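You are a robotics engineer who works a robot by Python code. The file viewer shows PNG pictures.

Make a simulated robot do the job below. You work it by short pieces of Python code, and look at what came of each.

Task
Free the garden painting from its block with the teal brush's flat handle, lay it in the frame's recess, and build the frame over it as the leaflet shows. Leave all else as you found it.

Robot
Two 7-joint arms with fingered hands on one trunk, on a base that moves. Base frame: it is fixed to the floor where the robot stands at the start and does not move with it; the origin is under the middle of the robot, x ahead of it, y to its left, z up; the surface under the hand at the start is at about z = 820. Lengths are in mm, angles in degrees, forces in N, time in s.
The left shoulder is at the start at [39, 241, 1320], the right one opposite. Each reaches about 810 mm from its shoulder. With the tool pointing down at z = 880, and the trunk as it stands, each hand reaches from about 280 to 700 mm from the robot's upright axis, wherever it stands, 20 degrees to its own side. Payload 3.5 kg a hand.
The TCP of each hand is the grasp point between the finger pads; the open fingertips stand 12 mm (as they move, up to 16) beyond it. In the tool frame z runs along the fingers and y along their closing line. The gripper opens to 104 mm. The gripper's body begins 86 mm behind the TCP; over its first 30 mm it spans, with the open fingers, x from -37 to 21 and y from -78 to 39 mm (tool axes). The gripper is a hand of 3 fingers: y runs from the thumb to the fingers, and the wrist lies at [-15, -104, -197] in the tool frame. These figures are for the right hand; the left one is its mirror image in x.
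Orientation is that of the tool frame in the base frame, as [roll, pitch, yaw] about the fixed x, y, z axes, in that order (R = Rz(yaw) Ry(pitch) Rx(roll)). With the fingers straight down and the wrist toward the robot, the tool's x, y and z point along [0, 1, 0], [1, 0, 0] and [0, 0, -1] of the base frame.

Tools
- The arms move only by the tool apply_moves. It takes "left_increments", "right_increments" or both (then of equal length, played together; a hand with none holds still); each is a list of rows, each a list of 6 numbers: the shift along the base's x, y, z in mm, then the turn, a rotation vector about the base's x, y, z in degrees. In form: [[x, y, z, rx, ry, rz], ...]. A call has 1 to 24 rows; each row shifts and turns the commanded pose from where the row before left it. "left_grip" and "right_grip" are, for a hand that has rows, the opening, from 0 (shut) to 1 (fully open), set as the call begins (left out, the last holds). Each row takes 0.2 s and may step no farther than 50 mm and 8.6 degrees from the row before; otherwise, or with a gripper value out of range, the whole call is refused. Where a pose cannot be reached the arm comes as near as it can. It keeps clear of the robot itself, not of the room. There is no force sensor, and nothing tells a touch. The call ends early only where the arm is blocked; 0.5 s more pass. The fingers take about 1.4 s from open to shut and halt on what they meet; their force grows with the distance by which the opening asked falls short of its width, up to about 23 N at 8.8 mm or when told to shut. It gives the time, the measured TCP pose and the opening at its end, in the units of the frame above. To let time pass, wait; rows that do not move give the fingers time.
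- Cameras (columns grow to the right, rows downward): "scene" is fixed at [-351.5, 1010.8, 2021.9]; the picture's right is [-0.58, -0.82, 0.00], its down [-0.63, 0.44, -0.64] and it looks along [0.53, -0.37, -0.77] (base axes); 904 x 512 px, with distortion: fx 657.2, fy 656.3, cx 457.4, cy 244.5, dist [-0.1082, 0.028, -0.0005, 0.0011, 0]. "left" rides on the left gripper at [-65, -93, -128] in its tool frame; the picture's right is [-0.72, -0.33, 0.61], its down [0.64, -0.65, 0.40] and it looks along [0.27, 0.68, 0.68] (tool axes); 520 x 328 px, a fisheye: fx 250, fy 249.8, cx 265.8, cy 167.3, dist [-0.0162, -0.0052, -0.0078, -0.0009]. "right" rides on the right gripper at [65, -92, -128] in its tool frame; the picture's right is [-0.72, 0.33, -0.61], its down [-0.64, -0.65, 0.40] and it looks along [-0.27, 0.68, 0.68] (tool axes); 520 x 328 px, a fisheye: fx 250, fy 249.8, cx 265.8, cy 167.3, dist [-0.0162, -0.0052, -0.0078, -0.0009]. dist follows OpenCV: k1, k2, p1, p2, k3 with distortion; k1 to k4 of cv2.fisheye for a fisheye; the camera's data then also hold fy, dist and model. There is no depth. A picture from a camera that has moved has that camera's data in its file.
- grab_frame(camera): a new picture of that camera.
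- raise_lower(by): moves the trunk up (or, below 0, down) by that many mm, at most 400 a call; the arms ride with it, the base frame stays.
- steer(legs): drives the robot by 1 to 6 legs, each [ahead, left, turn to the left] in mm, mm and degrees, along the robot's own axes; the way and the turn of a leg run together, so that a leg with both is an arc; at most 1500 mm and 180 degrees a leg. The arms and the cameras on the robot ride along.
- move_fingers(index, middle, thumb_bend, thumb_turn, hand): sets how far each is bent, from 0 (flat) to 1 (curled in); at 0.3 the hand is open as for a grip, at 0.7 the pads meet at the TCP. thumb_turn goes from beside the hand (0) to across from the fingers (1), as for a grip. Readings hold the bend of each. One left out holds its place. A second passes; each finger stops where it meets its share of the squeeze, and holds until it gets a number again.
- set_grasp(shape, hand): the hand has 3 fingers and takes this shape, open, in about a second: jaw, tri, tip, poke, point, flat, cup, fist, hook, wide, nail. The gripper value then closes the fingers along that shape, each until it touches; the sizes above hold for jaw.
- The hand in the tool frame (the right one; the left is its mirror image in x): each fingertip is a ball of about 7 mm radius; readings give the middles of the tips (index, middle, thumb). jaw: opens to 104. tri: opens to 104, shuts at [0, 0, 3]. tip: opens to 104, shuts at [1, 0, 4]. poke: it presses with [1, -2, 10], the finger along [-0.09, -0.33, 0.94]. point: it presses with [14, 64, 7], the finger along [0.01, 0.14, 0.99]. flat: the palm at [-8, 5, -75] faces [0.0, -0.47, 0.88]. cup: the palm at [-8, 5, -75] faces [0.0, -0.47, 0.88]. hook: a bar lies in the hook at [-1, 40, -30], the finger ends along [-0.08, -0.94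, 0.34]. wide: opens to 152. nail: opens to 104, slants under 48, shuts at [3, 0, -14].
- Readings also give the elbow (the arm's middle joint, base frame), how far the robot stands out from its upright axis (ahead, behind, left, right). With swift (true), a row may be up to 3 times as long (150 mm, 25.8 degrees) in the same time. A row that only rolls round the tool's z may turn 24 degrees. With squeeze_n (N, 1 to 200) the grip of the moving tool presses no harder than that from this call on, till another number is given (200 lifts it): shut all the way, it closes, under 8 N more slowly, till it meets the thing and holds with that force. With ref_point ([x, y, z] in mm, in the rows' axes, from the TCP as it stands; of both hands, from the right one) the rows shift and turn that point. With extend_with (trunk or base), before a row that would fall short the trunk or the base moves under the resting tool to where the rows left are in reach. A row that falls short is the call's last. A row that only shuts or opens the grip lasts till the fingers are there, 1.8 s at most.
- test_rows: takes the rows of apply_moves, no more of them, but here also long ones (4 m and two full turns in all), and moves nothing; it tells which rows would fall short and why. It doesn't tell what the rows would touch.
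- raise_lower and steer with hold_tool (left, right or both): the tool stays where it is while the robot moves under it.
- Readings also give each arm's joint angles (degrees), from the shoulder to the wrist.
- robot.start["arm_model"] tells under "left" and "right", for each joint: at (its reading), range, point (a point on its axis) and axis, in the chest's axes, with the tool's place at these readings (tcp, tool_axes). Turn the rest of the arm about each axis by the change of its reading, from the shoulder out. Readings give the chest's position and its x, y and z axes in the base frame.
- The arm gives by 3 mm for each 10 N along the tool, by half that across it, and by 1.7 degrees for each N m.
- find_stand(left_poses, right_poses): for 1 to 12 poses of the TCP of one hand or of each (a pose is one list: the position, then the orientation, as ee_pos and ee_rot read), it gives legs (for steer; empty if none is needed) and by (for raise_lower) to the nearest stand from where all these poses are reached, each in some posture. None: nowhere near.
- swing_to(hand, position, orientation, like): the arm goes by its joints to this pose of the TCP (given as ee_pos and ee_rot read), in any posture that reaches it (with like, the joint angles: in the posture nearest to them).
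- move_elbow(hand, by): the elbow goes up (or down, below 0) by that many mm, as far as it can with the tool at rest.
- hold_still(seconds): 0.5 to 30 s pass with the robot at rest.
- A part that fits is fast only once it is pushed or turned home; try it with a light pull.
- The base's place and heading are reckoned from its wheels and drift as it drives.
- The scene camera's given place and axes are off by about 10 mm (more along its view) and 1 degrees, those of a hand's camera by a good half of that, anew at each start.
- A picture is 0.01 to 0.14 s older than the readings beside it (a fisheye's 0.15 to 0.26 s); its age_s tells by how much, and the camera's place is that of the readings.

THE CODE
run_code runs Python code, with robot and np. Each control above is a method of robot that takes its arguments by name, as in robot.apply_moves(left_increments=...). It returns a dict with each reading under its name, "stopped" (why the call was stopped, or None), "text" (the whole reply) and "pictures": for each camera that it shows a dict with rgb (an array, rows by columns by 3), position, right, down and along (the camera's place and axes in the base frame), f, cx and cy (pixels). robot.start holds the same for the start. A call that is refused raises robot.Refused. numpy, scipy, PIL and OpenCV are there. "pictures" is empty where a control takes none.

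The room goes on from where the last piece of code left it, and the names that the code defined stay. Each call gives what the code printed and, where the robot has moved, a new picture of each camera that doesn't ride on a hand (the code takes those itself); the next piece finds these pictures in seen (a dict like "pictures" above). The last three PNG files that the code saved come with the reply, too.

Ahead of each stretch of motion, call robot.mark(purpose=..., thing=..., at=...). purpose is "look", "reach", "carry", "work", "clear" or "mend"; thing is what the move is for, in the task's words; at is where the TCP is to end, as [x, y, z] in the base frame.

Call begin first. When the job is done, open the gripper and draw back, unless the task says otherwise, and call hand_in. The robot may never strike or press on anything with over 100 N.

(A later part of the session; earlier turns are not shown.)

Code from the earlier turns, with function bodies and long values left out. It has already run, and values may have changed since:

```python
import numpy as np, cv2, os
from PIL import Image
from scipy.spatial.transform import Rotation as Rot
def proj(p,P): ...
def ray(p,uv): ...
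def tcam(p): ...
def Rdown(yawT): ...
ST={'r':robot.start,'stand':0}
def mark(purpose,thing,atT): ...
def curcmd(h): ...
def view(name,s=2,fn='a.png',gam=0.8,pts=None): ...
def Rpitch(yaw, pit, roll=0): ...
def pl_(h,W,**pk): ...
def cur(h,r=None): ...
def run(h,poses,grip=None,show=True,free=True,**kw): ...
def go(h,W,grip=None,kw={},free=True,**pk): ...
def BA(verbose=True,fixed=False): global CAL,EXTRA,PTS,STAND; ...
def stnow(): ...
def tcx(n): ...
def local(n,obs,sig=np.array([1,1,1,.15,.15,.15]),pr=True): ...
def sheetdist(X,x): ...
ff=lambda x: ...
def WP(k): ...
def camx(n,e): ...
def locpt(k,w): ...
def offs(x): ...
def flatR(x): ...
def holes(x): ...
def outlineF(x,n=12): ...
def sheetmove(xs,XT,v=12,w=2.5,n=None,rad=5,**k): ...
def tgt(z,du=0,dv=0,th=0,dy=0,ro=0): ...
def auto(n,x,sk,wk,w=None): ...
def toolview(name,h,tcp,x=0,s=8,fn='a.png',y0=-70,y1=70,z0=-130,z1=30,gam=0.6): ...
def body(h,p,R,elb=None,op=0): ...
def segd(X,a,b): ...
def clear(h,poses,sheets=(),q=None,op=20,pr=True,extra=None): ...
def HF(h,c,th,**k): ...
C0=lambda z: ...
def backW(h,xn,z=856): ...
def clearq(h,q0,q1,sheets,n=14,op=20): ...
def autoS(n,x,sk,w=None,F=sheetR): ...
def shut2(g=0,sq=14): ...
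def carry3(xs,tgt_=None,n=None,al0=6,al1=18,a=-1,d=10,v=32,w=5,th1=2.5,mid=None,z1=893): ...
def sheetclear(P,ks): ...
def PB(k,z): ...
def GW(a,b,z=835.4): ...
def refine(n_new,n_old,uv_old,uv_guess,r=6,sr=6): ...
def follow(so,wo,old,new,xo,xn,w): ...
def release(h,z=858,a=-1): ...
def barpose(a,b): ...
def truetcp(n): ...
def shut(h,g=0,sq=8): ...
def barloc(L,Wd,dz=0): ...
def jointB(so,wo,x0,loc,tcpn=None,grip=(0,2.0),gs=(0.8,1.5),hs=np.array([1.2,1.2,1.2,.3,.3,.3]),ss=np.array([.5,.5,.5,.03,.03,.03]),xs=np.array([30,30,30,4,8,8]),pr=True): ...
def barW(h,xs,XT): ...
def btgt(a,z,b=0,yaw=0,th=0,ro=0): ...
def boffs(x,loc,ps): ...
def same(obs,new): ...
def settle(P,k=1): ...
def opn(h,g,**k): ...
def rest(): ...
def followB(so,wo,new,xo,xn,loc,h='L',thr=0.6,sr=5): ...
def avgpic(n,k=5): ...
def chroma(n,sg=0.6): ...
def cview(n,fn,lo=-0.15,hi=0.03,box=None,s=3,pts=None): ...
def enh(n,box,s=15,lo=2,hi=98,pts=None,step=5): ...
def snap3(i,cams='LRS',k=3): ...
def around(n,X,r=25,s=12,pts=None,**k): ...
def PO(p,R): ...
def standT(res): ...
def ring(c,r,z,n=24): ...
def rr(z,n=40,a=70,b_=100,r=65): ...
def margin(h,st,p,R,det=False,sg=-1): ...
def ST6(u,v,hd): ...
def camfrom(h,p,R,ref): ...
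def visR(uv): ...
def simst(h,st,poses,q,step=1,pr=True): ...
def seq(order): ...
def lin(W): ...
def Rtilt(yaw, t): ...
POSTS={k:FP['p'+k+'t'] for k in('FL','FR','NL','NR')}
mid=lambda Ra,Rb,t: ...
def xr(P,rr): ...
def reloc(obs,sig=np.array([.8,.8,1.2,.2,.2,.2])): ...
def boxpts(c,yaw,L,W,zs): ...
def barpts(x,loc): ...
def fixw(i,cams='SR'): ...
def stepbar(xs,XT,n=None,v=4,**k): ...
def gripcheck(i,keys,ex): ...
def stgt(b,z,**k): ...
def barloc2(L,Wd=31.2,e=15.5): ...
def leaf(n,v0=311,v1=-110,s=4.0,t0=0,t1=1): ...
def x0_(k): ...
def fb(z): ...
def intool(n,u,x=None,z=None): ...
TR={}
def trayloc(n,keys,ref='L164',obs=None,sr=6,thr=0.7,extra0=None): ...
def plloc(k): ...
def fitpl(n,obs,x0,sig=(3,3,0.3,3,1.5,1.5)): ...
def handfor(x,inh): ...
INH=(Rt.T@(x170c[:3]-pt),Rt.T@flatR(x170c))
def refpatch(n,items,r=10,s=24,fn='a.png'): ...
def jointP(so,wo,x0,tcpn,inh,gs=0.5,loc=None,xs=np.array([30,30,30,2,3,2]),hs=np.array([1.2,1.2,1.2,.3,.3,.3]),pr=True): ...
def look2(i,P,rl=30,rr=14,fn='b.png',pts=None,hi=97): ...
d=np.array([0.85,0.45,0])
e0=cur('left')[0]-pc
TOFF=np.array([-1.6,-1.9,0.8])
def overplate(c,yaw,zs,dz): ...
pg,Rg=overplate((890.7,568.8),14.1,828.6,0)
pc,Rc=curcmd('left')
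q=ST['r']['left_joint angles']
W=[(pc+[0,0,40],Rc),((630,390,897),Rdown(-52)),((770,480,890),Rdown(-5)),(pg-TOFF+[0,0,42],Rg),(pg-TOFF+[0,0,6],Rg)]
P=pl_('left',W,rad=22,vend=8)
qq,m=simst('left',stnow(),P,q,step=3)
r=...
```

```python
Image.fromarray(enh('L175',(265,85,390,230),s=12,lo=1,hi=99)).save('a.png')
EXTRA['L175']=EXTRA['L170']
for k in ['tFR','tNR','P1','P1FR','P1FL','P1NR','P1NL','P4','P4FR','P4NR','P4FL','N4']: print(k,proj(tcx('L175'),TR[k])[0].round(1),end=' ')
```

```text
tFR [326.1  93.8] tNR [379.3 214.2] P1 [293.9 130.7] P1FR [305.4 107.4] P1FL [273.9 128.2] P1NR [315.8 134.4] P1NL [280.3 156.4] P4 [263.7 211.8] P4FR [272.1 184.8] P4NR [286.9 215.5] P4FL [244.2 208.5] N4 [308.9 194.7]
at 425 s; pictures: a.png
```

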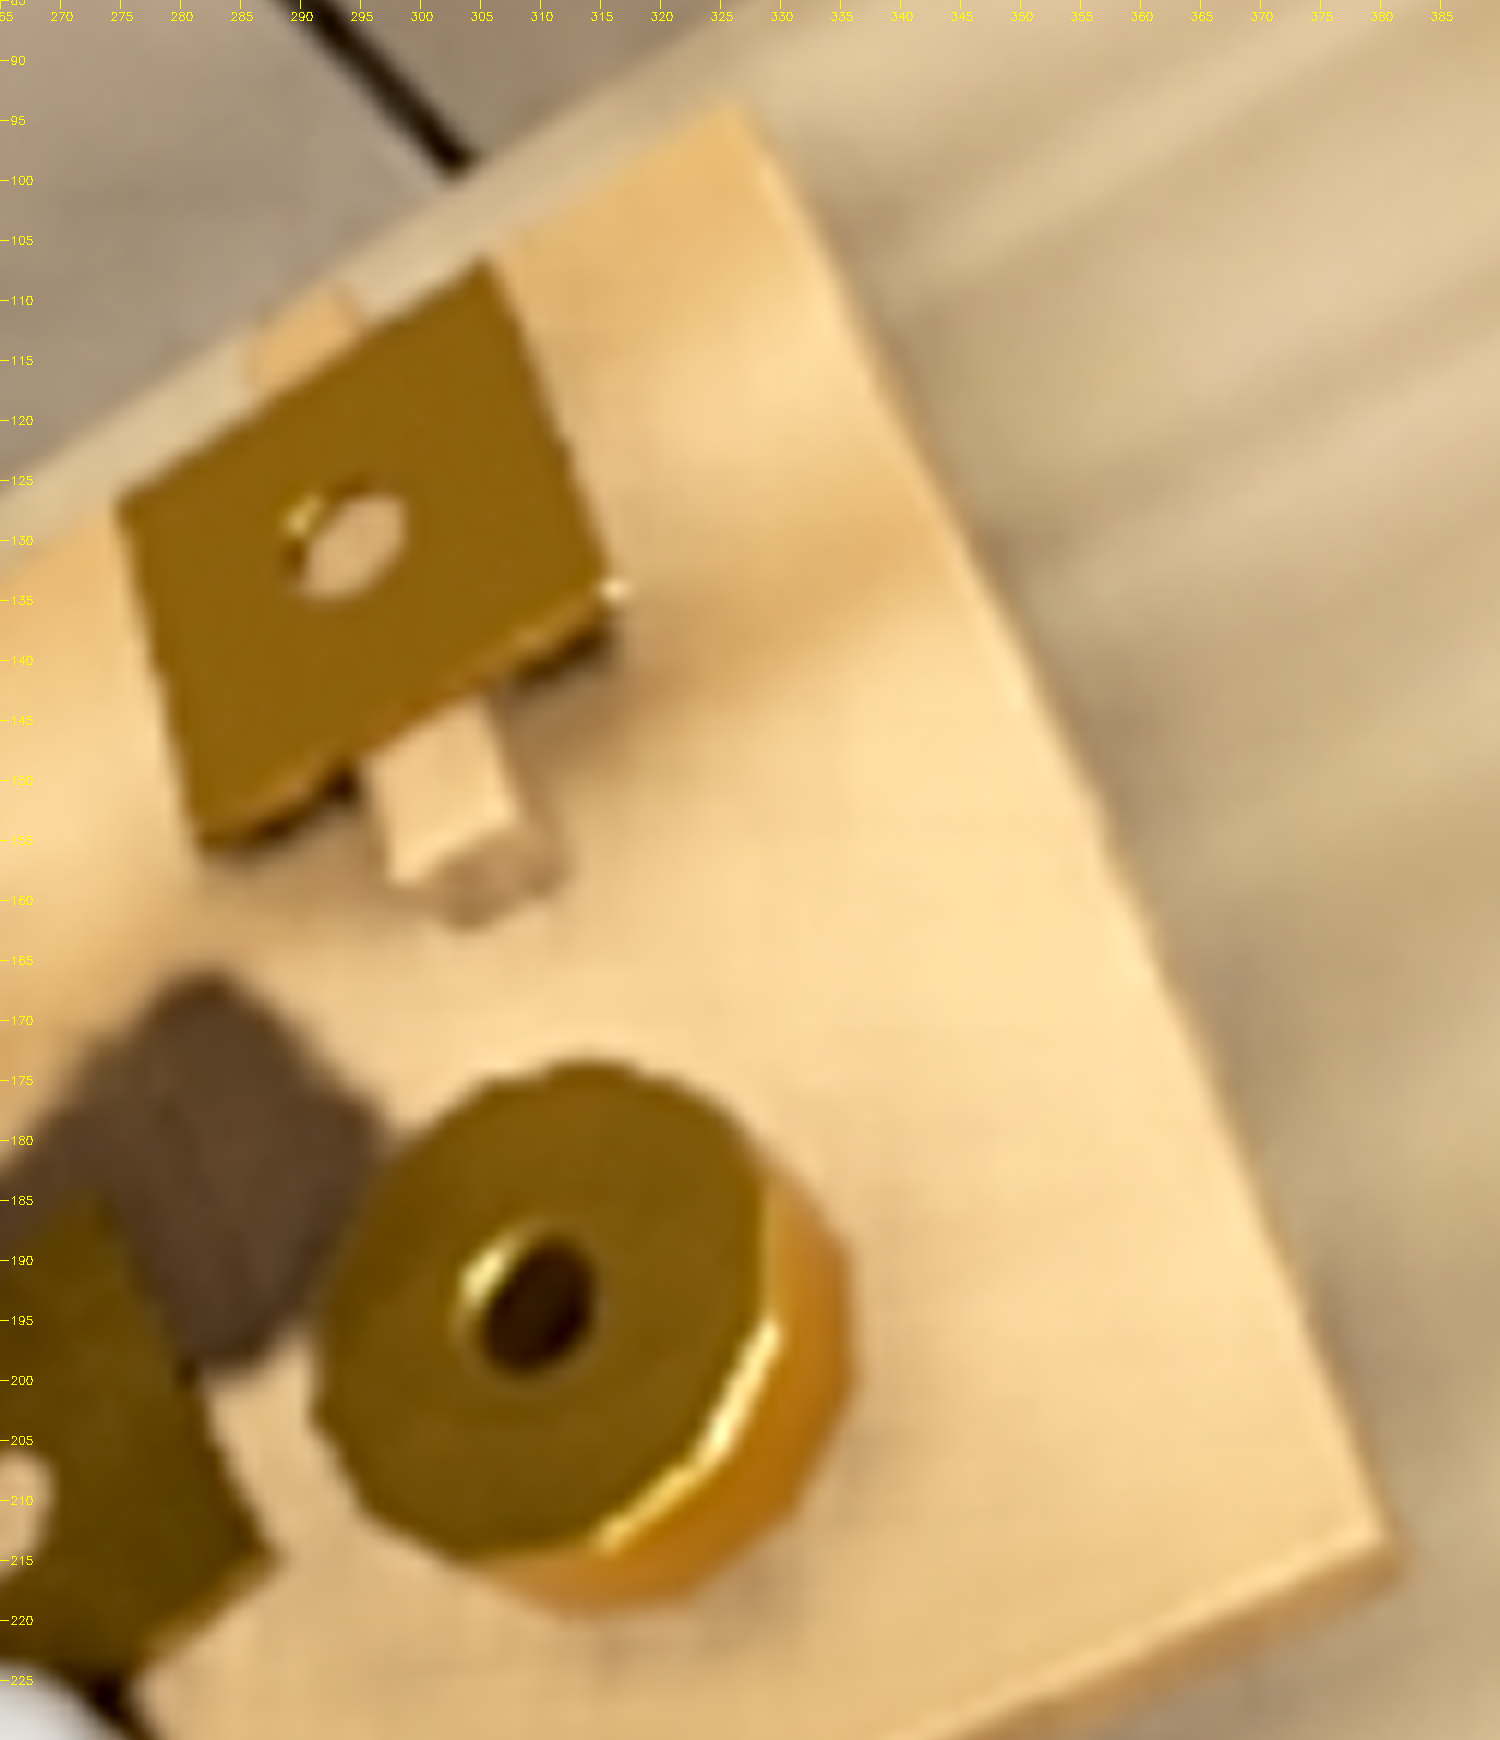

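```python
o175={'tFR':(326.2,92.8),'tNR':(380.2,213),'P1':(294.4,130.4),'P1FR':(305.6,106.2),'P1FL':(274.6,126.8),'P1NR':(316.6,134),'P1NL':(281.8,156),'P4':(265,211.4),'P4FR':(273,183.5),'P4NR':(288.5,215),'P4FL':(245,207)}
def manloc(n,obs):
    local(n,[(TR[k],u) for k,u in obs.items()],sig=np.array([2,2,2,.3,.3,.3])); p,R=truetcp(n); pc,Rc=curcmd('left')
    print('true',p.round(1),'cmd',pc.round(1),'off',(p-pc).round(1),'rot',np.degrees(Rot.from_matrix(R@Rc.T).as_rotvec()).round(2)); return p,R
pt,Rt=manloc('L175',o175); d=pg-pt; print(d)
if np.abs(d[:2]).max()<2.5:
    pc,Rc=curcmd('left'); e0=cur('left')[0]-pc
    r=run('left',[(pc+[d[0],d[1],d[2]*0.5],Rc),(pc+d+[0,0,-0.5],Rc),(pc+d+[0,0,-2.6],Rc)],free=False); r=rest(); print(r['left_fingertips'],(cur('left')[0]-curcmd('left')[0]-e0).round(2))
    snap3(176,'L',k=6); Image.fromarray(enh('L176',(222,165,302,255),s=20,lo=1,hi=85)).save('b.png')
```

```text
L175 extra [ 0.31 -0.74 -3.27  0.47 -0.19 -0.23] res 0.81
true [889.2 570.4 830.2] cmd [891.8 572.4 828.2] off [-2.6 -2.   2. ] rot [ 0.13  0.51 -0.05]
[ 0.95911847  0.29627283 -7.42931521]
left t 426.2 [893.  571.9 820.7] z [ 0.028  0.008 -1.   ] y [0.971 0.238 0.029] w 31.1 elb [ 599.  759. 1089.] q [13, 60, -12, 70, 23, -66, 79]
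   err [ 0.3 -0.8  2.5] [ 0.07 -0.15 -0.26]
[[-1.7, 22.6, -14.1], [9.0, -4.0, -48.3], [-1.9, -23.6, -15.0]] [ 0.31 -0.83  2.25]
at 427 s; pictures: scene, b.png
```

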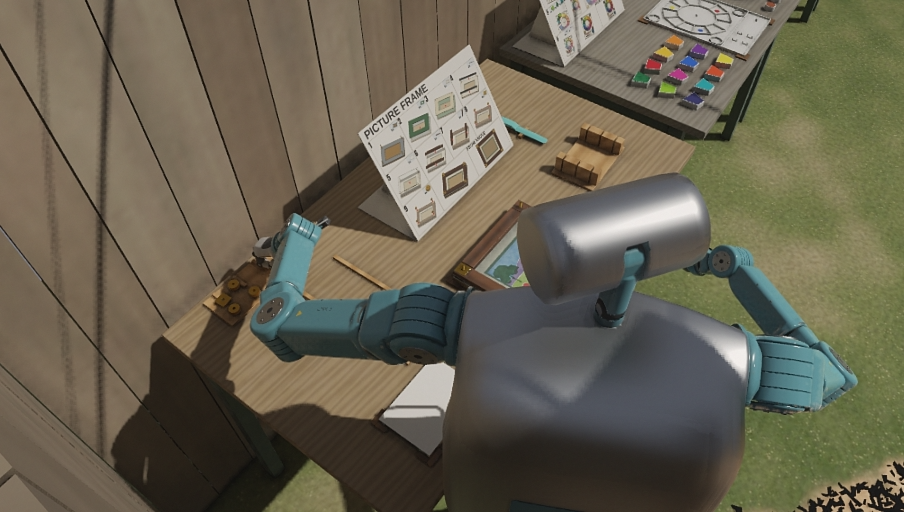

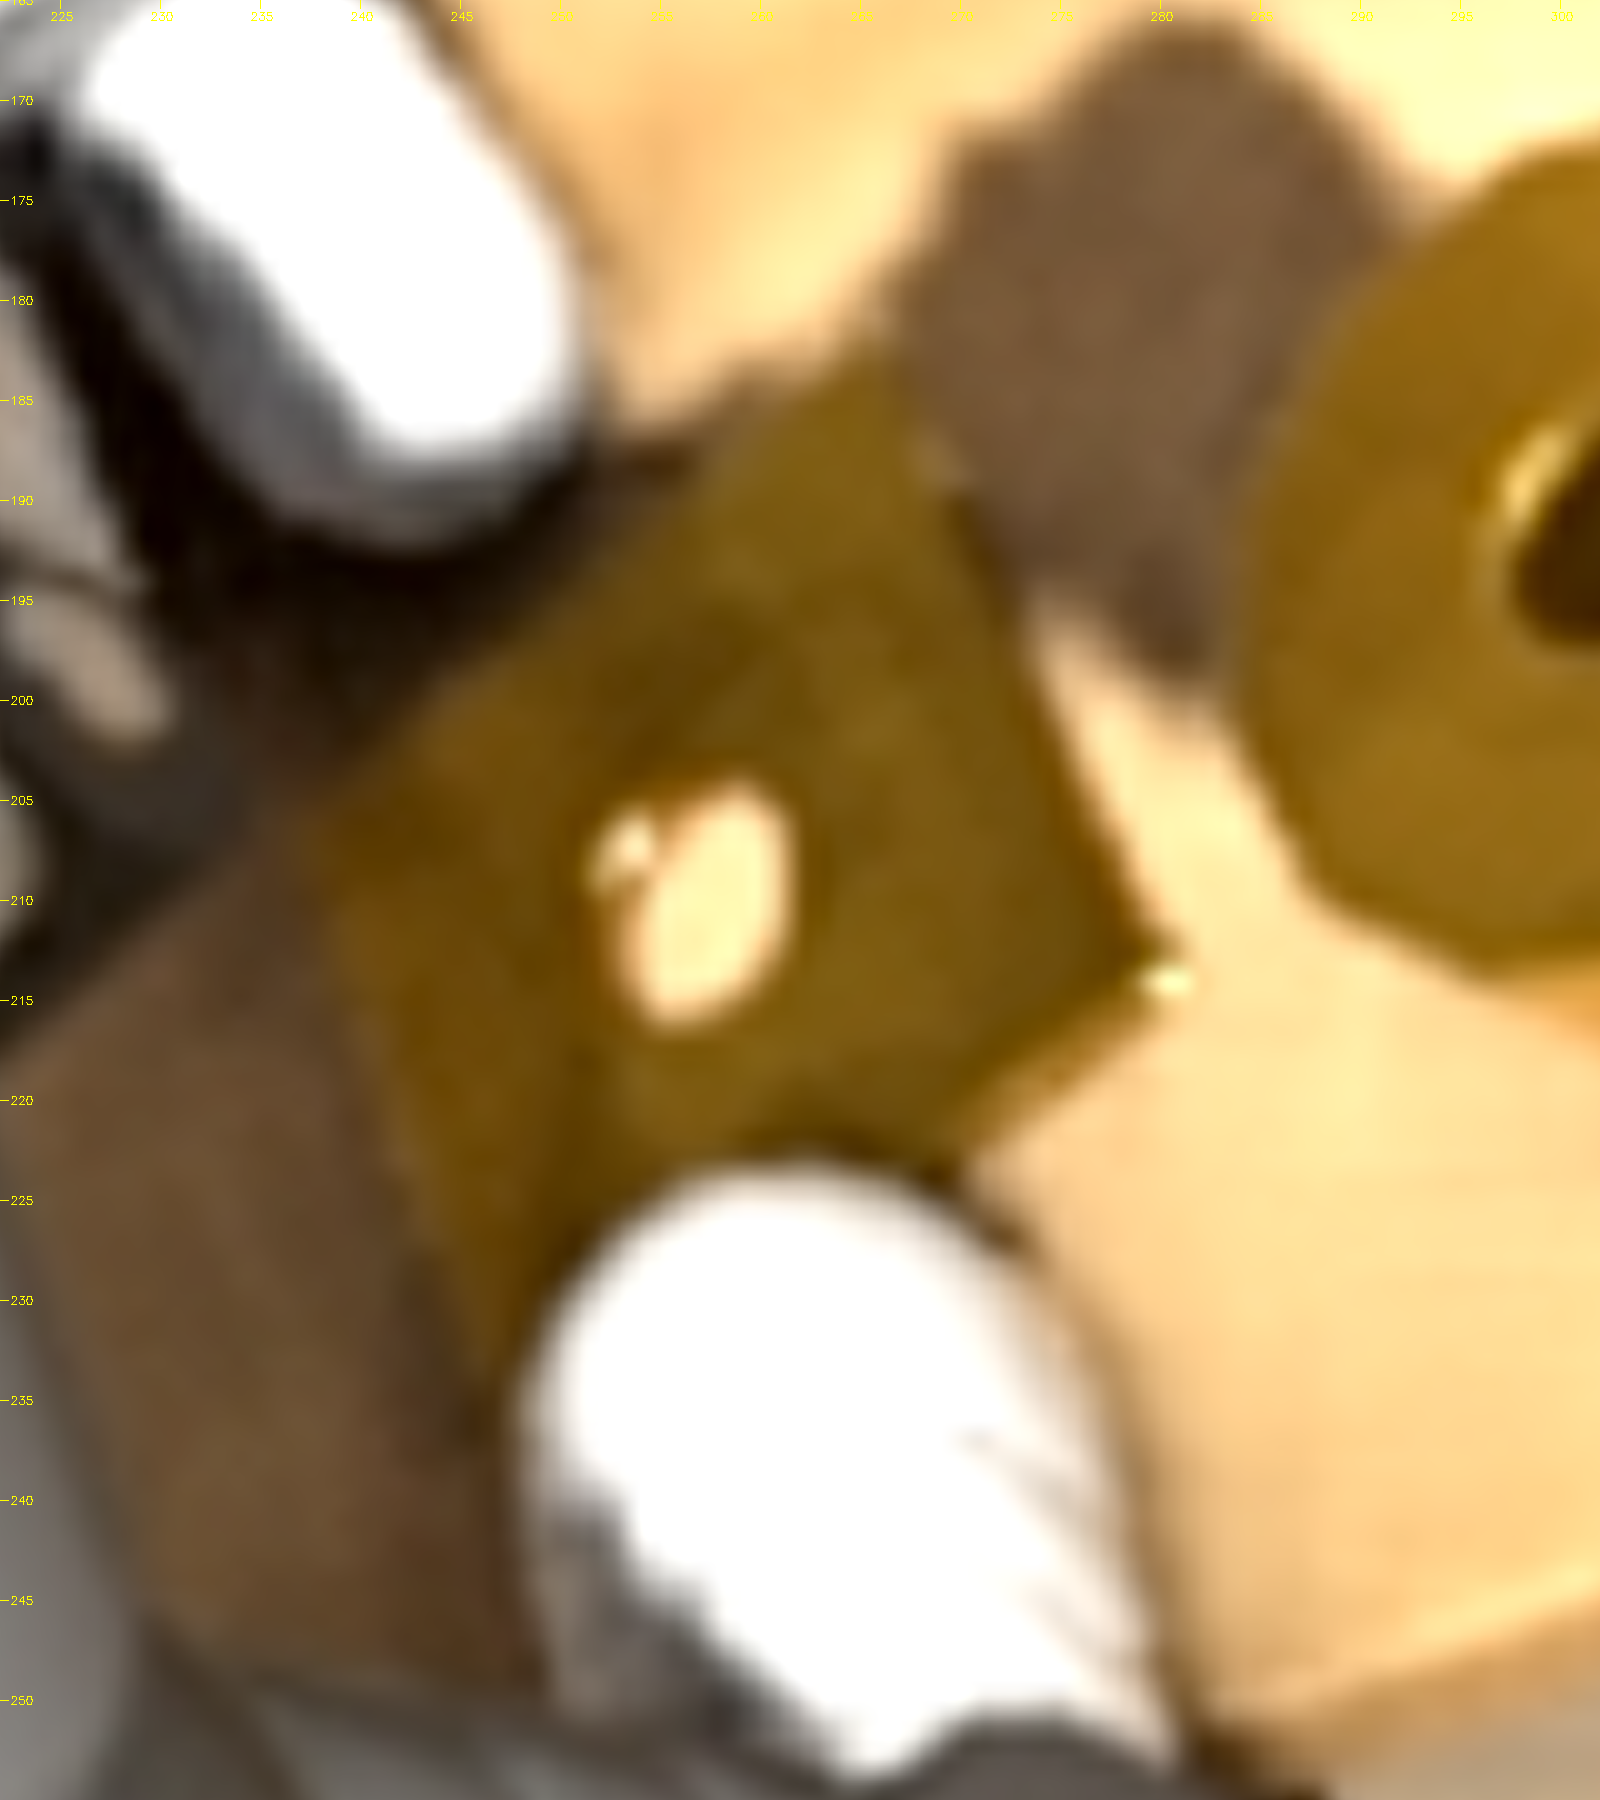

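```python
r=shut('left',0,5); print(r['left_grip_width'])
if 19<r['left_grip_width']<26:
    mark('carry','corner plate',tuple(POSTS['FR']+[0,0,-21]))
    pc,Rc=curcmd('left')
    r=run('left',[(pc+[0,0,z],Rc) for z in (4,11,19)],free=False); r=rest(); print(r['left_fingertips'],r['left_grip_width'])
snap3(177,'L',k=6); Image.fromarray(enh('L177',(222,165,302,255),s=20,lo=1,hi=85)).save('b.png')
```

```text
left t 427.4 [894.  572.3 820.9] z [ 0.028  0.007 -1.   ] y [0.971 0.238 0.029] w 23.5 elb [ 598.  758. 1084.] q [13, 60, -12, 70, 23, -66, 79]
  tips [[-2.0, 18.1, -12.5], [9.0, -4.0, -48.3], [-2.6, -20.7, -15.0]]
23.5
left t 428.5 [892.8 572.5 836.8] z [ 0.028  0.01  -1.   ] y [0.97  0.241 0.029] w 21.6 elb [ 605.  766. 1102.] q [12, 62, -12, 73, 25, -68, 80]
   err [ 0.  -0.2 -0.4] [ 0.16 -0.11 -0.11]
[[-3.4, 18.4, -13.0], [9.4, -2.8, -57.4], [-2.1, -19.9, -14.3]] 21.6
at 429 s; pictures: scene, b.png
```

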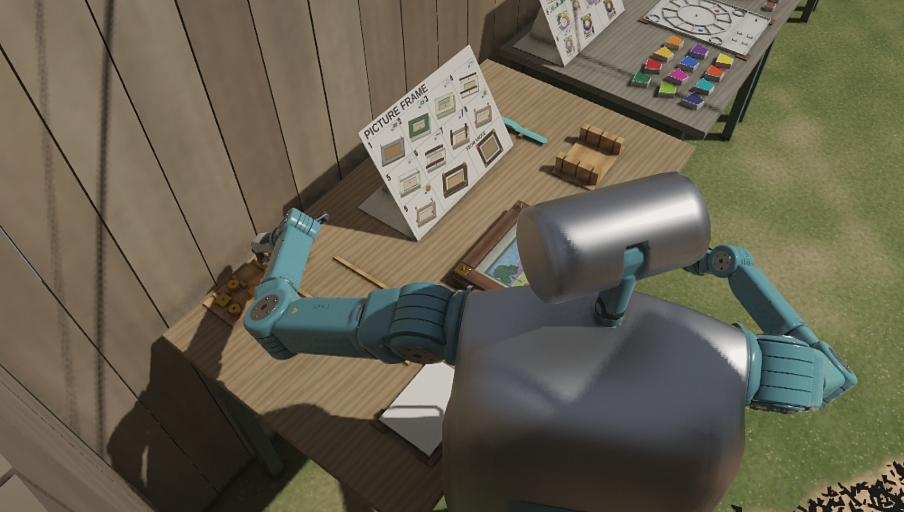

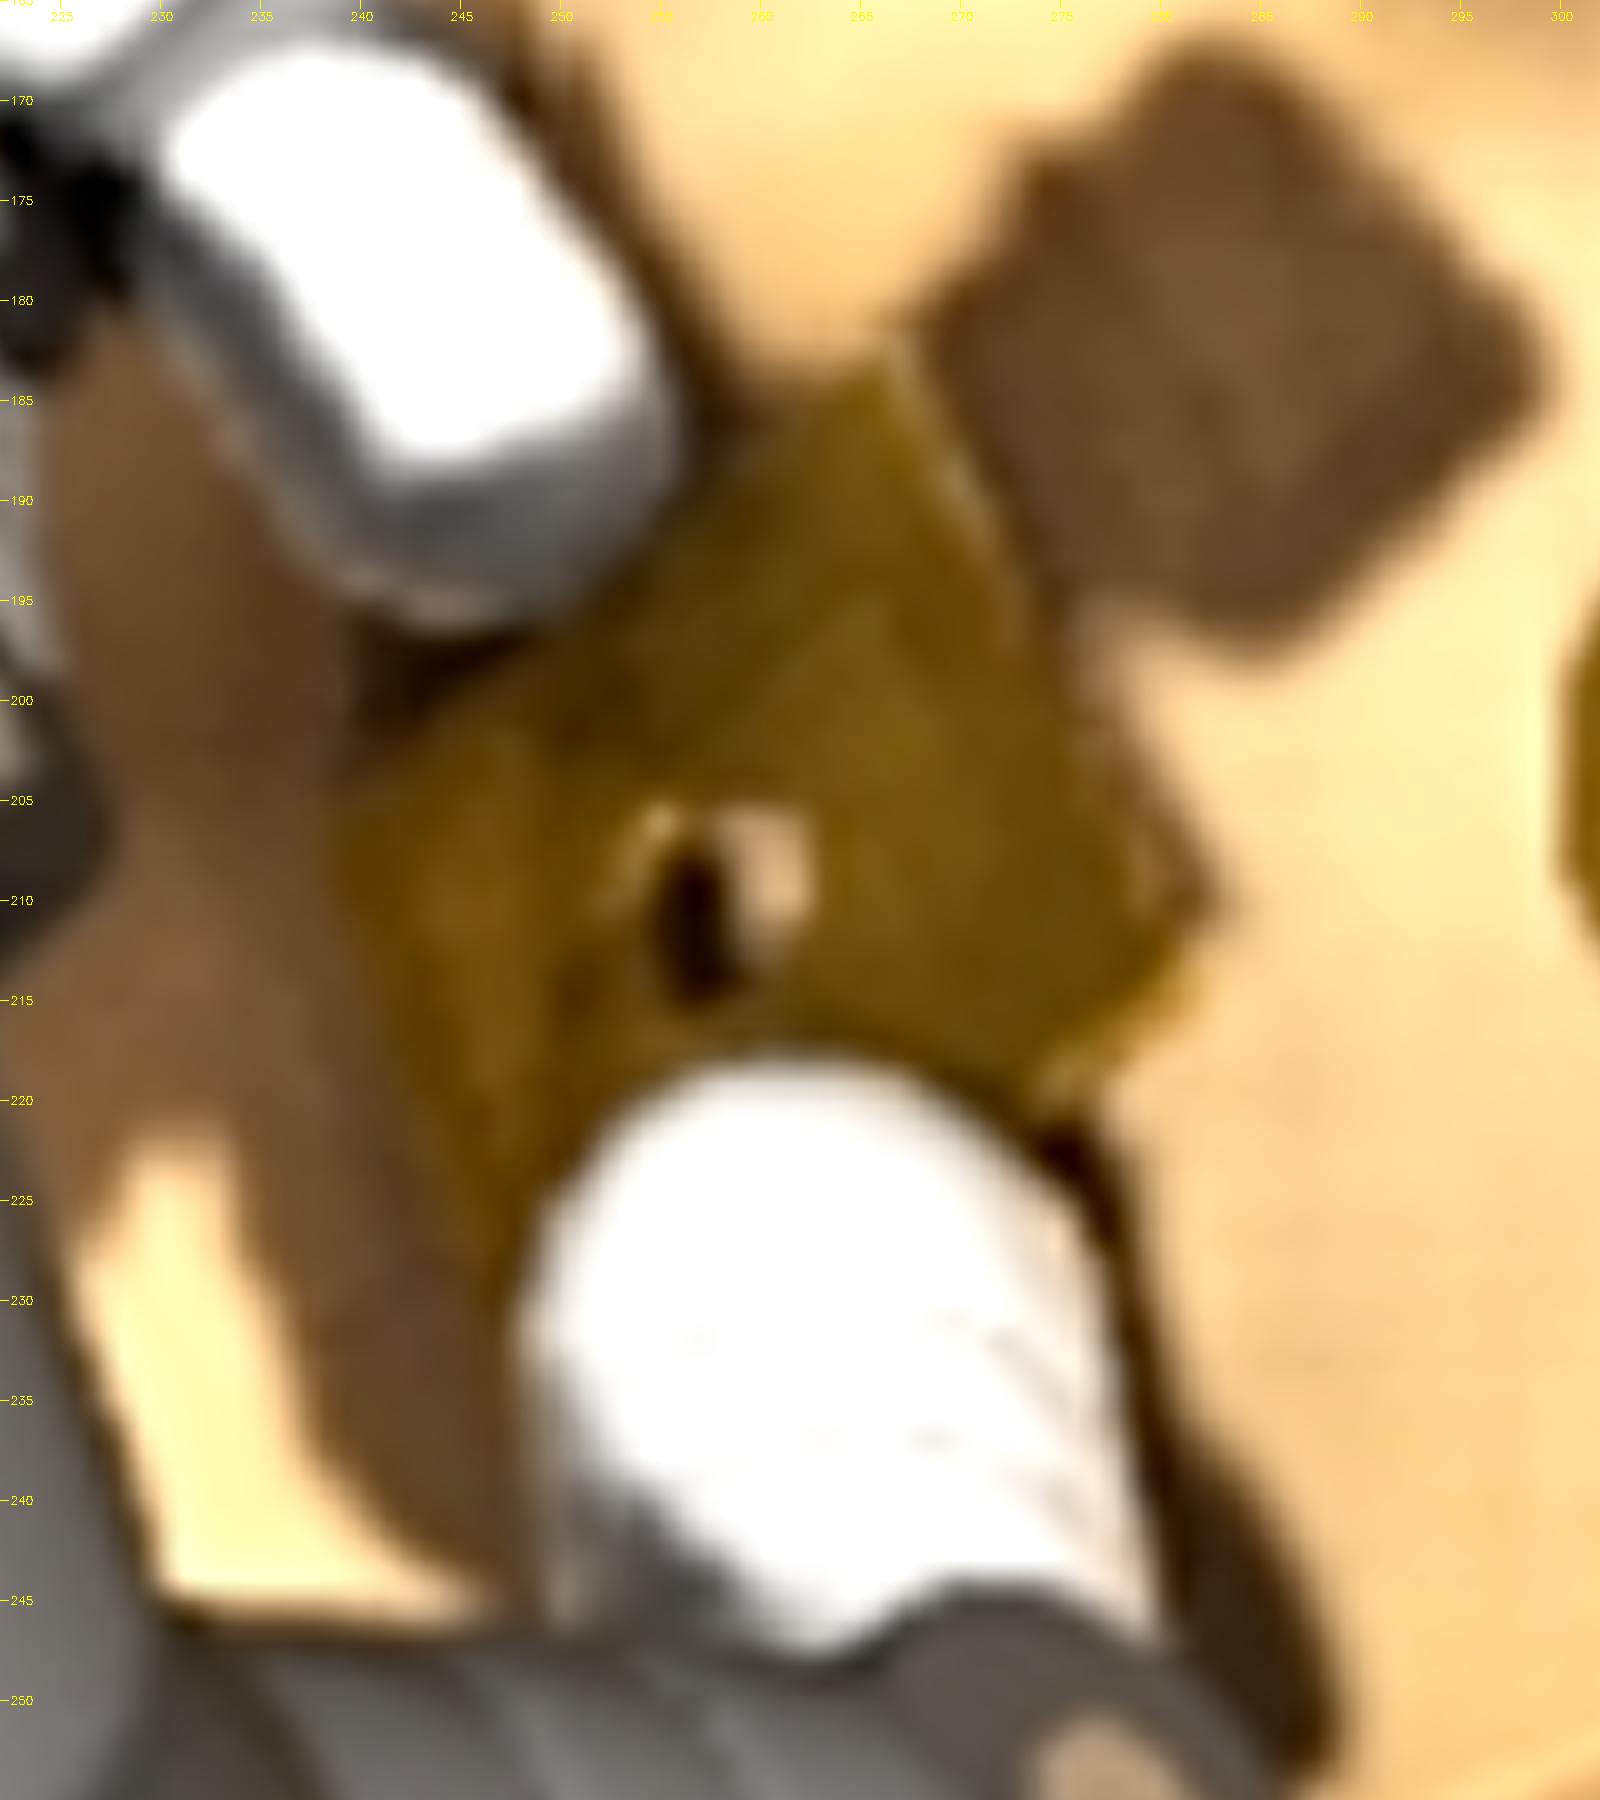

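```python
def inhand(n,u,z=-6.5):
    p,R=cur('left'); ct=tcam(n); o=R.T@(ct['position']-p); d=R.T@ray(ct,u)[0]; return o+d*(z-o[2])/d[2]
a=inhand('L177',(258.4,208.5)); b=inhand('L177',(258.4,210.2)); print(a,b)
INH0=(np.array([-2.5,0.7,-7.3]),INH[1])
INH2=(INH0[0]+(b-a),INH0[1]); print(INH2[0])
xt=np.r_[POSTS['FR'][:2],872.7+1.6+4.5,0,-90.12,0]; ph,Rh=handfor(xt,INH2); print(ph)
pc,Rc=curcmd('left'); q=ST['r']['left_joint angles']
W=[(pc+[-8,-3,36],Rc),((770,480,893),Rdown(-8)),((610,380,900),Rdown(-50)),((545,230,900),Rdown(-78)),(ph+[0,0,22],Rh),(ph,Rh)]
P=pl_('left',W,v=34,w=6.5,rad=30,vend=7); print(len(P)); qq,m=simst('left',stnow(),P,q,step=3); print(m)
if m[0]>8 and m[1]>22 and m[2]>28:
    mark('carry','corner plate',tuple(ph+[0,0,-21]))
    r=run('left',P,free=False); r=rest(); print(r['left_fingertips'],r['left_grip_width'])
    snap3(178,'LR',k=6); EXTRA['R178']=EXTRA['R172']; EXTRA['L178']=np.zeros(6)
    view('L178',s=3,fn='a.png'); look2(178,POSTS['FR'],rl=35,rr=18)
```

```text
[-1.03979518  1.84401569 -6.5       ] [-0.54972225  0.76207246 -6.5       ]
[-2.00992707 -0.38194323 -7.3       ]
[533.21924994  99.57564228 871.4979782 ]
25
   [889. 571. 854.] [10, 64, -10, 77, 27, -70, 81] sw 73 td 345 e 0.0 elb [ 608.  773. 1108.] wr [ 779.  559. 1048.]
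   [820. 519. 884.] [5, 68, -9, 97, 29, -76, 82] sw 76 td 353 e 0.0 elb [ 611.  788. 1124.] wr [ 713.  531. 1080.]
   [744. 464. 894.] [7, 67, -14, 110, 28, -78, 78] sw 74 td 330 e 0.0 elb [ 609.  781. 1116.] wr [ 647.  505. 1091.]
   [670. 417. 897.] [12, 64, -20, 118, 27, -76, 68] sw 72 td 294 e 0.0 elb [ 606.  768. 1102.] wr [ 592.  489. 1095.]
   [603. 361. 900.] [22, 56, -29, 119, 28, -75, 53] sw 65 td 269 e 0.0 elb [ 599.  729. 1075.] wr [ 552.  454. 1097.]
   [562. 268. 900.] [37, 43, -38, 105, 33, -71, 34] sw 56 td 270 e 0.0 elb [ 583.  645. 1055.] wr [ 541.  372. 1097.]
   [540. 169. 897.] [51, 28, -44, 81, 40, -63, 15] sw 51 td 255 e 0.0 elb [ 554.  555. 1064.] wr [ 543.  277. 1093.]
   [533. 102. 890.] [61, 16, -46, 54, 47, -55, -2] sw 48 td 235 e 0.0 elb [ 518.  489. 1091.] wr [ 549.  211. 1085.]
   [533. 100. 871.] [61, 15, -46, 50, 47, -52, -5] sw 47 td 229 e 0.0 elb [ 510.  485. 1088.] wr [ 549.  209. 1066.]
[ 23.  52.  50. 229. -11.  -0.]
left t 435.0 [532.9  99.1 871.2] z [-0.004 -0.029 -1.   ] y [ 0.004 -1.     0.029] w 21.4 elb [ 507.  487. 1087.] q [60, 14, -44, 50, 46, -52, -5]
   err [-0.3 -0.5 -0.3] [-0.27 -0.15 -0.03]
[[-3.4, 18.4, -13.0], [9.4, -2.8, -57.4], [-2.1, -20.0, -14.8]] 21.6
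at 435 s; pictures: scene, a.png, b.png
```

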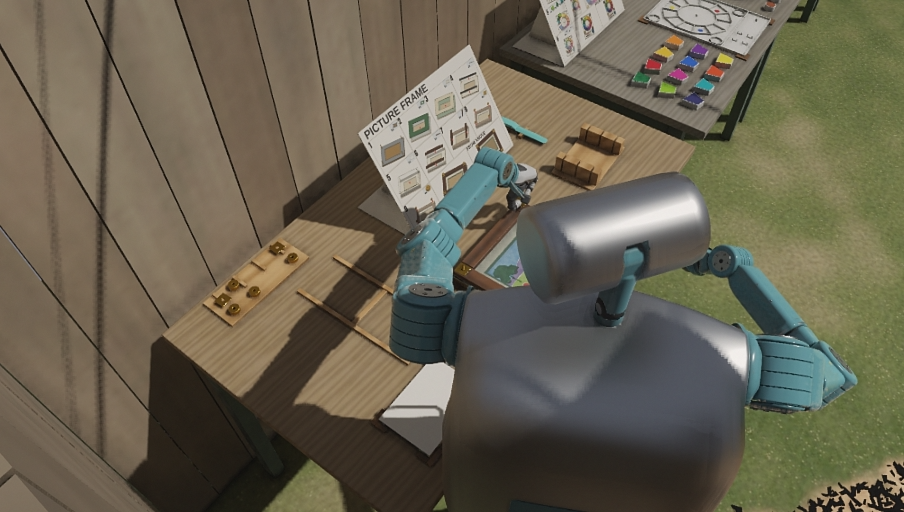

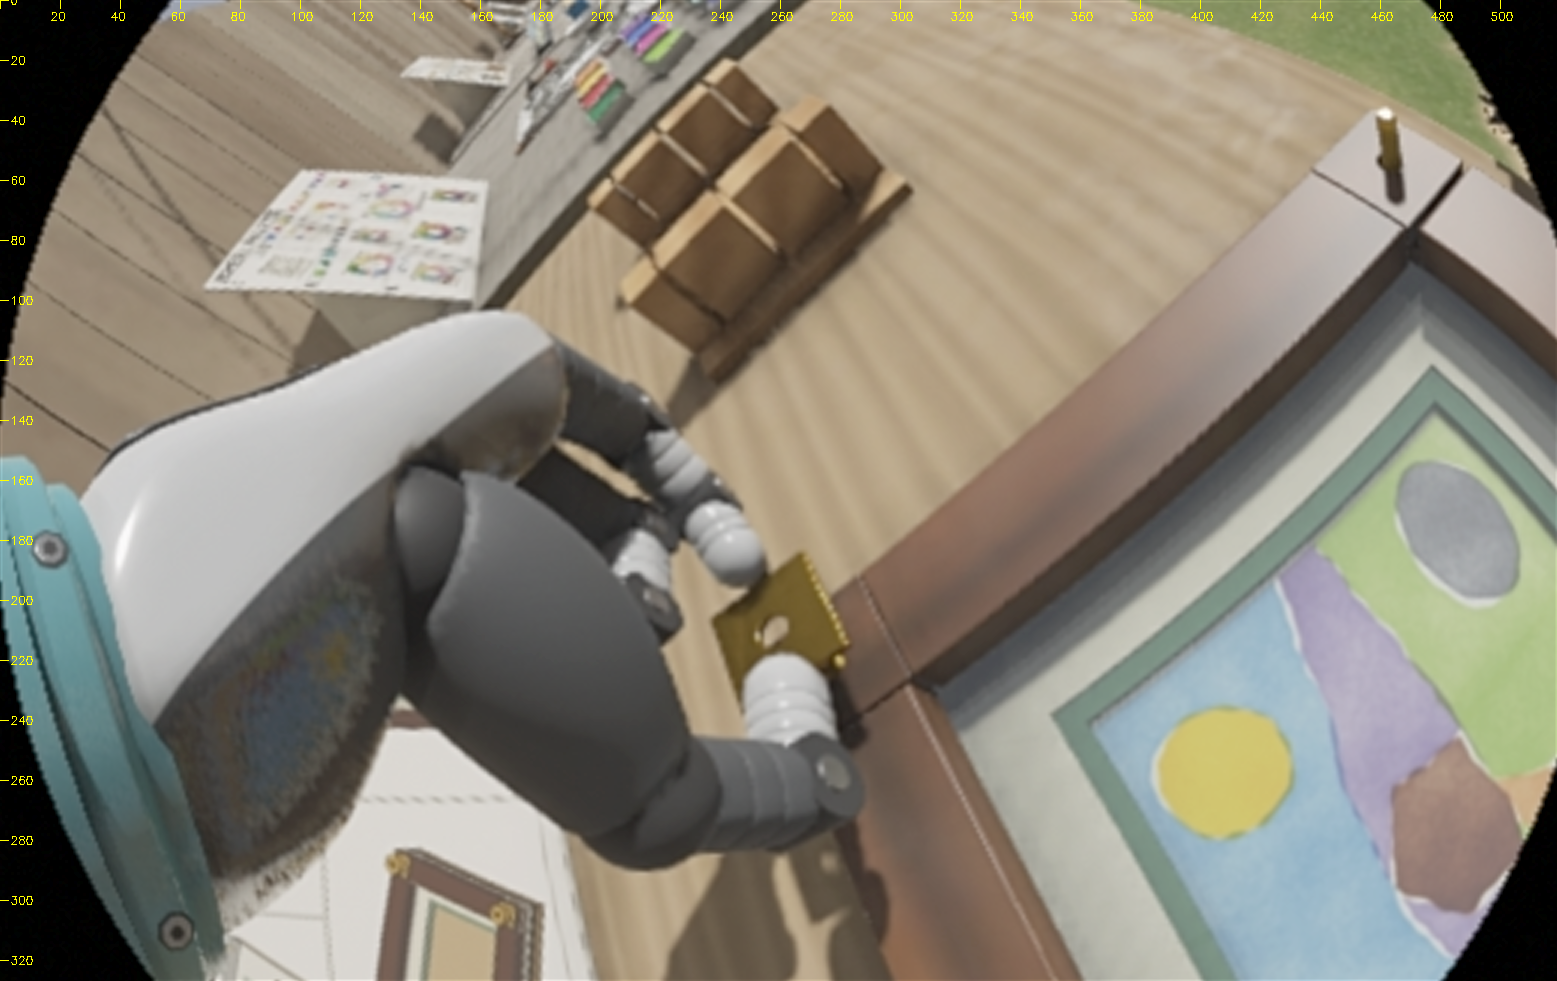

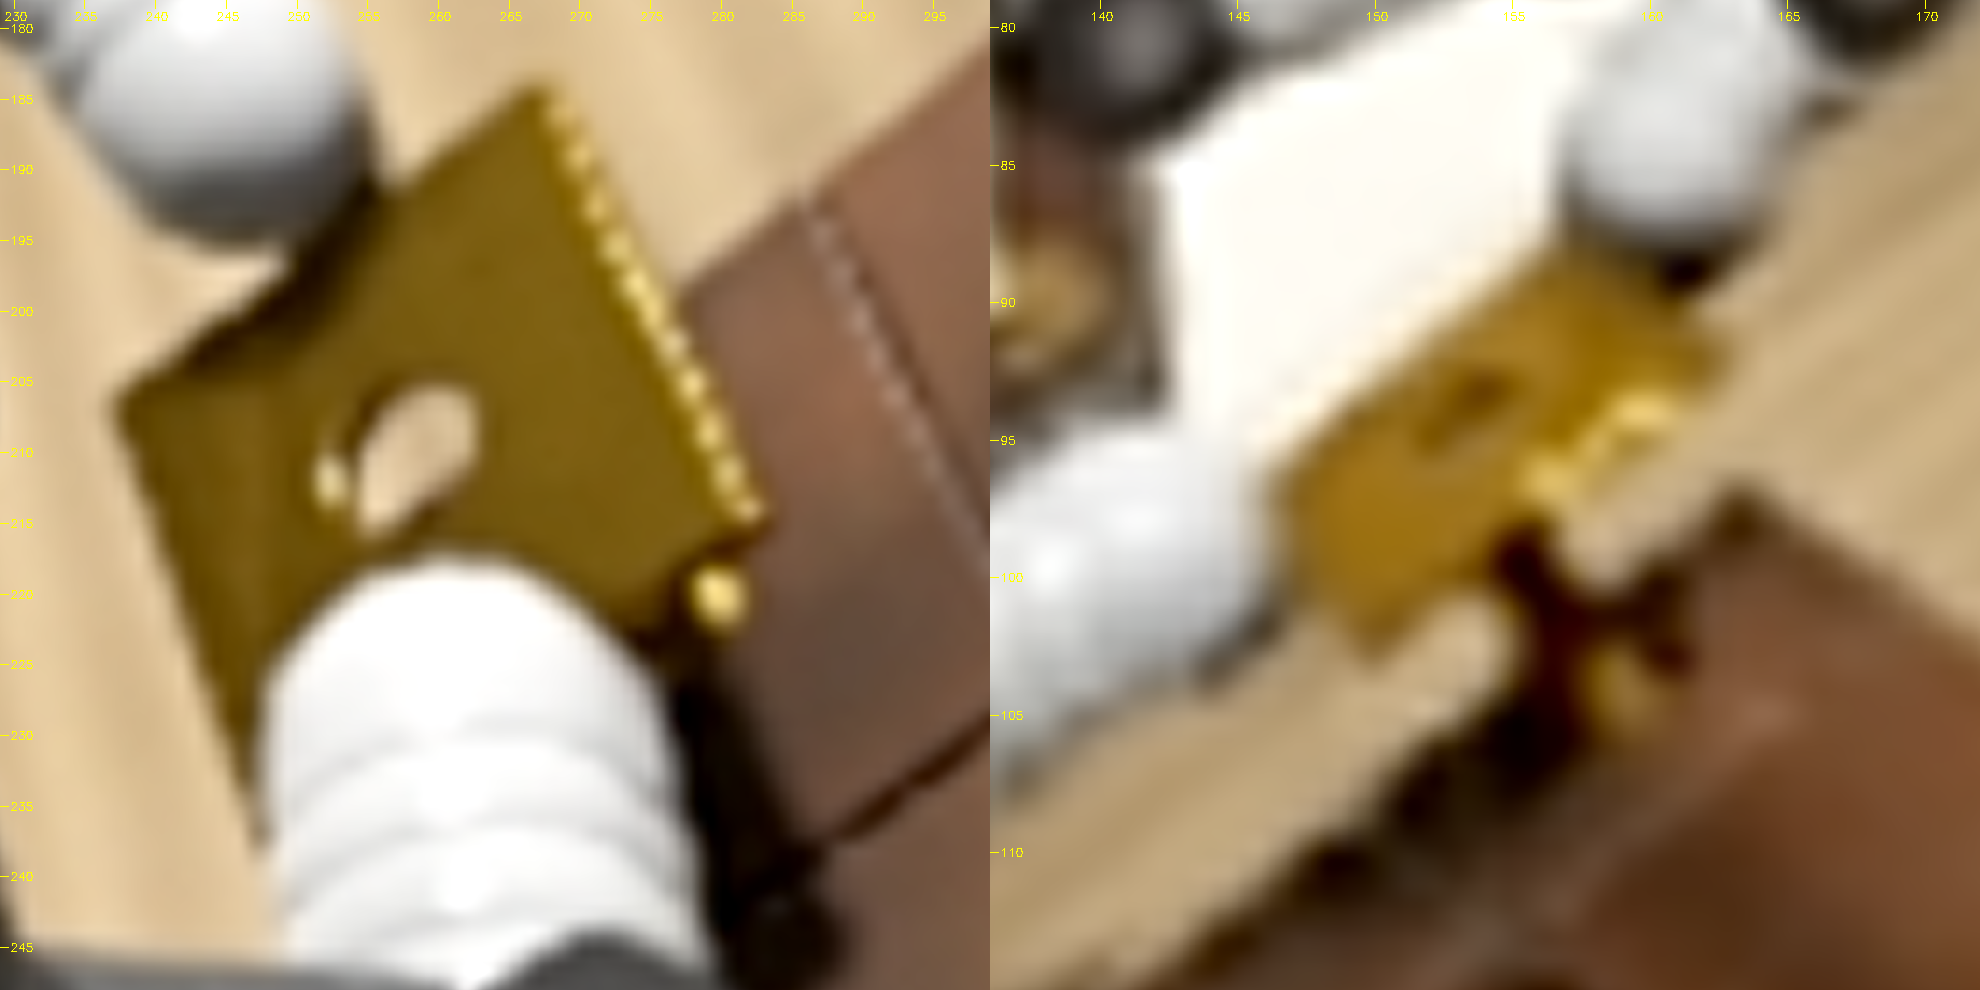

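```python
p,R=cur('left'); print(R.T@(tcam('L178')['position']-p), inhand('L178',(258.4,208.5)), inhand('L178',(258.3,210.9)))
p,R=cur('left',ST['r']); print(R.T@(tcam('L178')['position']-p))
refpatch('L178',['cwTR','cwBR','pNRt',PB('pNRb',856.4),PB('pFRb',856.4),'cTR','cBR'])
```

```text
[ -65.69162847  -91.29410975 -124.89298435] [-1.73179502  1.54709098 -6.5       ] [-0.97086167  0.07256905 -6.5       ]
[ -65.69162847  -91.29410975 -124.89298435]
cwTR [350.7 235.5] cwBR [476.2 120.2] pNRt [460.9  37.1] (np.float64(343.25599213516887), np.float64(100.51883667370515), np.float64(856.4)) [463.5  53.8] (np.float64(531.255576473614), np.float64(100.12350317923205), np.float64(856.4)) [278.5 219.5] cTR [271.7 221.6] cBR [460.9  52.9]
at 435 s; pictures: a.png
```

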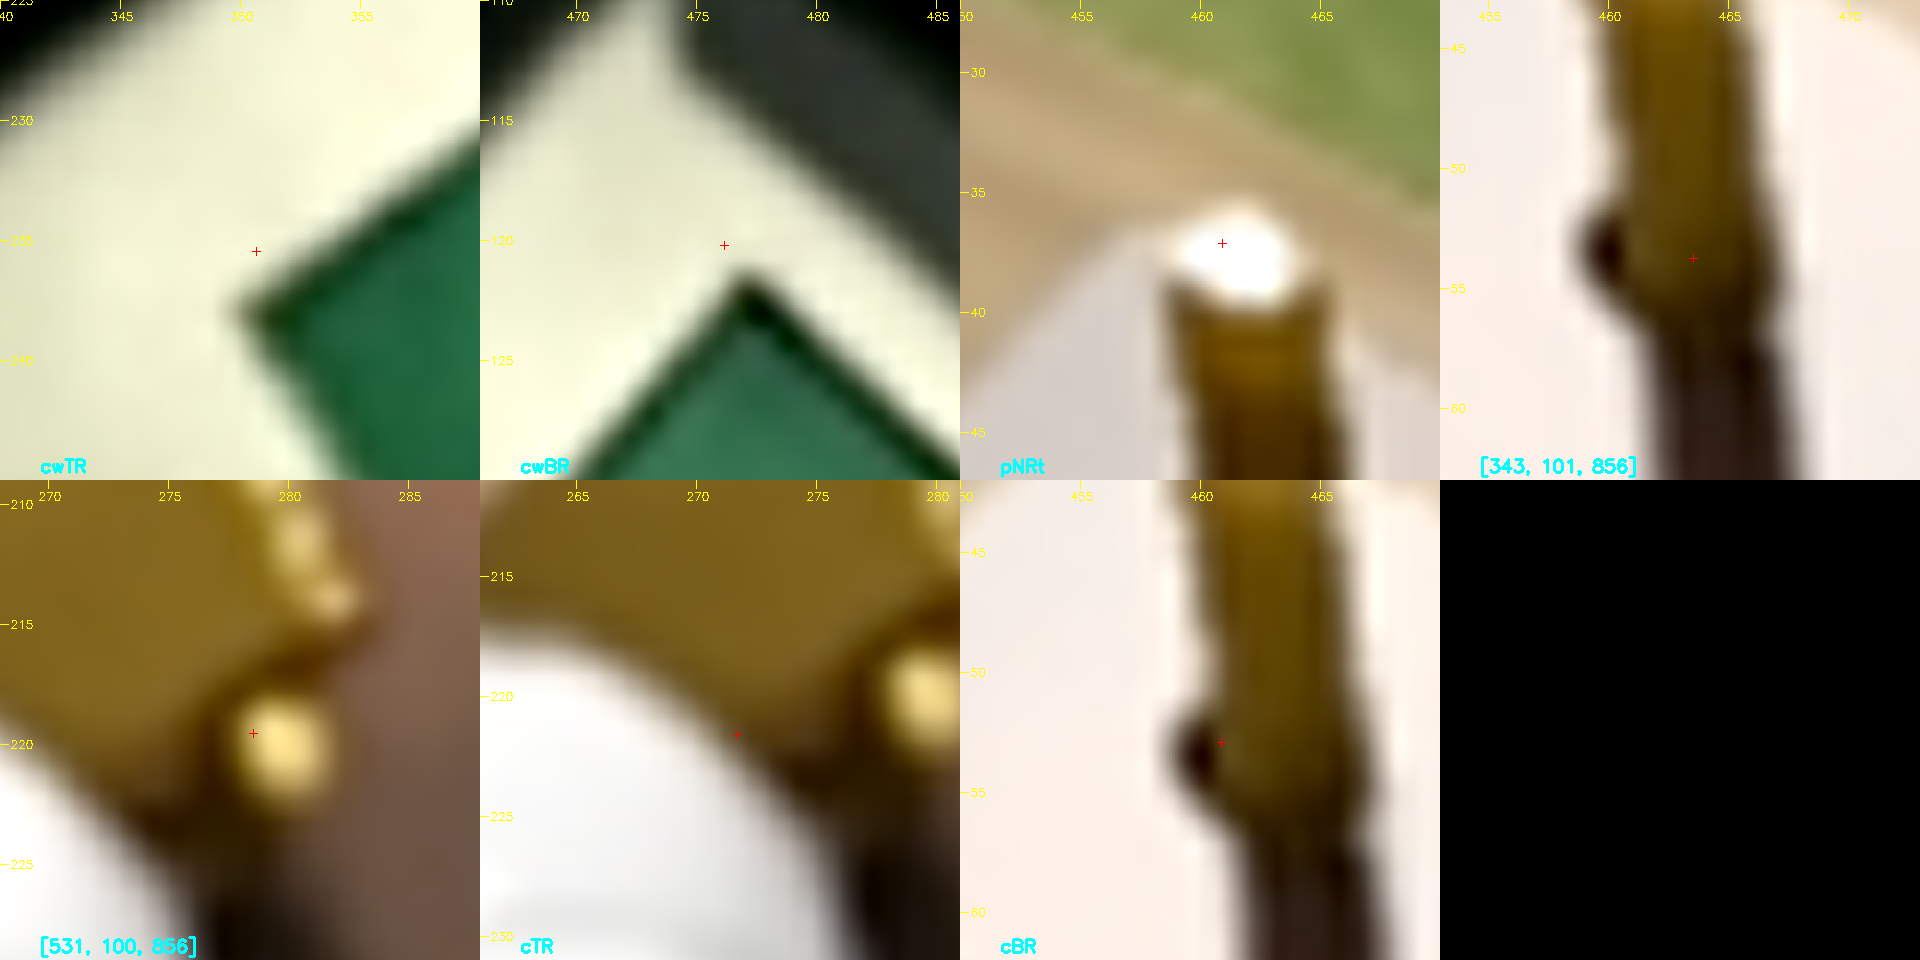

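```python
so=[('L178','hm',(258.3,210.9)),('L178','FRm',(267.4,183.3)),('L178','NR',(283.2,214.6)),('L178','FL',(236.7,206.5)),
    ('R178','h',(153.9,94.0),0.5),('R178','FRm',(163.1,91.7),0.6),('R178','NR',(149.8,103.1),0.6),('R178','NL',(146,96.8),0.6)]
wl=[('L178','cwTR',(349.6,237.9)),('L178','cwBR',(477.1,121)),('L178','pNRt',(461.7,37.7)),('L178',PB('pNRb',856.4),(464,54.3),0.6),('L178',PB('pFRb',856.4),(278.1,221.2),0.6)]
inh=inhand('L178',(257.8,210.7),z=-7.3)
for gs,s_ in((3,so),(0.5,so[:4]),(0.6,so)):
    x178=jointP(s_,wl+fixw(178,'R'),xt,'L178',inh,gs=gs,pr=gs==0.6); print('>>',(x178[:3]-POSTS['FR']).round(2))
```

```text
>> [-0.85 -1.35  6.06]
>> [-0.44 -1.79  4.92]
x [530.76  98.4  878.3    1.56 -89.48   3.79] sd [0.38 0.42 0.55 1.08 0.6  1.22]
{'L178': [0.73, -0.95, 0.98, -0.08, 0.08, -0.03], 'R178': [0.14, -0.8, 0.01, 0.09, 0.07, 0.02]}
[('R178', 'h', [-0.1, 0.8]), ('R178', 'NL', [-1.1, 1.4]), ('L178', 'cwTR', [0.8, -0.3])]
in tool [-1.45 -0.14 -7.69] true tcp [532.2  98.  870.6] cmd [533.2  99.6 871.5]
>> [-0.5  -1.73  5.6 ]
at 435 s; pictures: none, as the robot has not moved
```

```python
pc,Rc=curcmd('left'); d=np.array([0.6,1.6,-2.7])
r=go('left',[(pc+d,Rc)],n=2,free=False); r=rest()
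snap3(179,'LR',k=6); EXTRA['R179']=EXTRA['R178']; EXTRA['L179']=EXTRA['L178']
xn=x178+np.r_[d,0,0,0]
so2,wl2=followB(so[:7],wl[:4],'179',x178,xn,plloc); print(so2)
inh=inhand('L179',(257.8,210.7),z=-7.3)
for gs,s_ in((3,so2),(0.5,so2[:4]),(0.6,so2)):
    x179=jointP(s_,wl2+fixw(179,'R'),xn,'L179',inh,gs=gs,pr=gs==0.6); print('>>',(x179[:3]-POSTS['FR']).round(2))
look2(179,POSTS['FR'],pts=POSTS['FR'][None])
```

```text
left t 436.2 [534.1 100.9 868.4] z [-0.003 -0.029 -1.   ] y [ 0.005 -1.     0.029] w 21.6 elb [ 510.  490. 1083.] q [60, 14, -44, 50, 46, -52, -5]
   err [ 0.3 -0.3 -0.4] [-0.27 -0.18  0.  ]
lost L179 hm [258.3 210.9] 0.4
lost L179 NR [283.2 214.6] 0.57
[('L179', 'FRm', (267.4, 183.3)), ('L179', 'FL', (236.7, 206.5)), ('R179', 'h', (154.87, 95.02), 0.5), ('R179', 'FRm', (163.77, 93.02), 0.6), ('R179', 'NR', (150.05, 103.16), 0.6)]
>> [-0.1  -0.75  3.36]
>> [-0.25 -0.46  2.39]
x [531.15  99.53 875.81  -0.55 -89.52   3.65] sd [0.48 0.52 0.71 2.   1.21 1.29]
{'L179': [0.88, -1.19, 0.82, -0.1, 0.0, -0.1], 'R179': [0.1, -0.83, 0.2, 0.1, 0.09, 0.03]}
[('R179', 'h', [-0.8, 1.2]), ('R179', 'NR', [0.5, 1.1]), ('L179', 'cwTR', [0.8, -0.0])]
in tool [-1.7   0.24 -7.73] true tcp [532.8  99.5 868.1] cmd [533.8 101.2 868.8]
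>> [-0.1  -0.6   3.11]
at 437 s; pictures: scene, b.png
```

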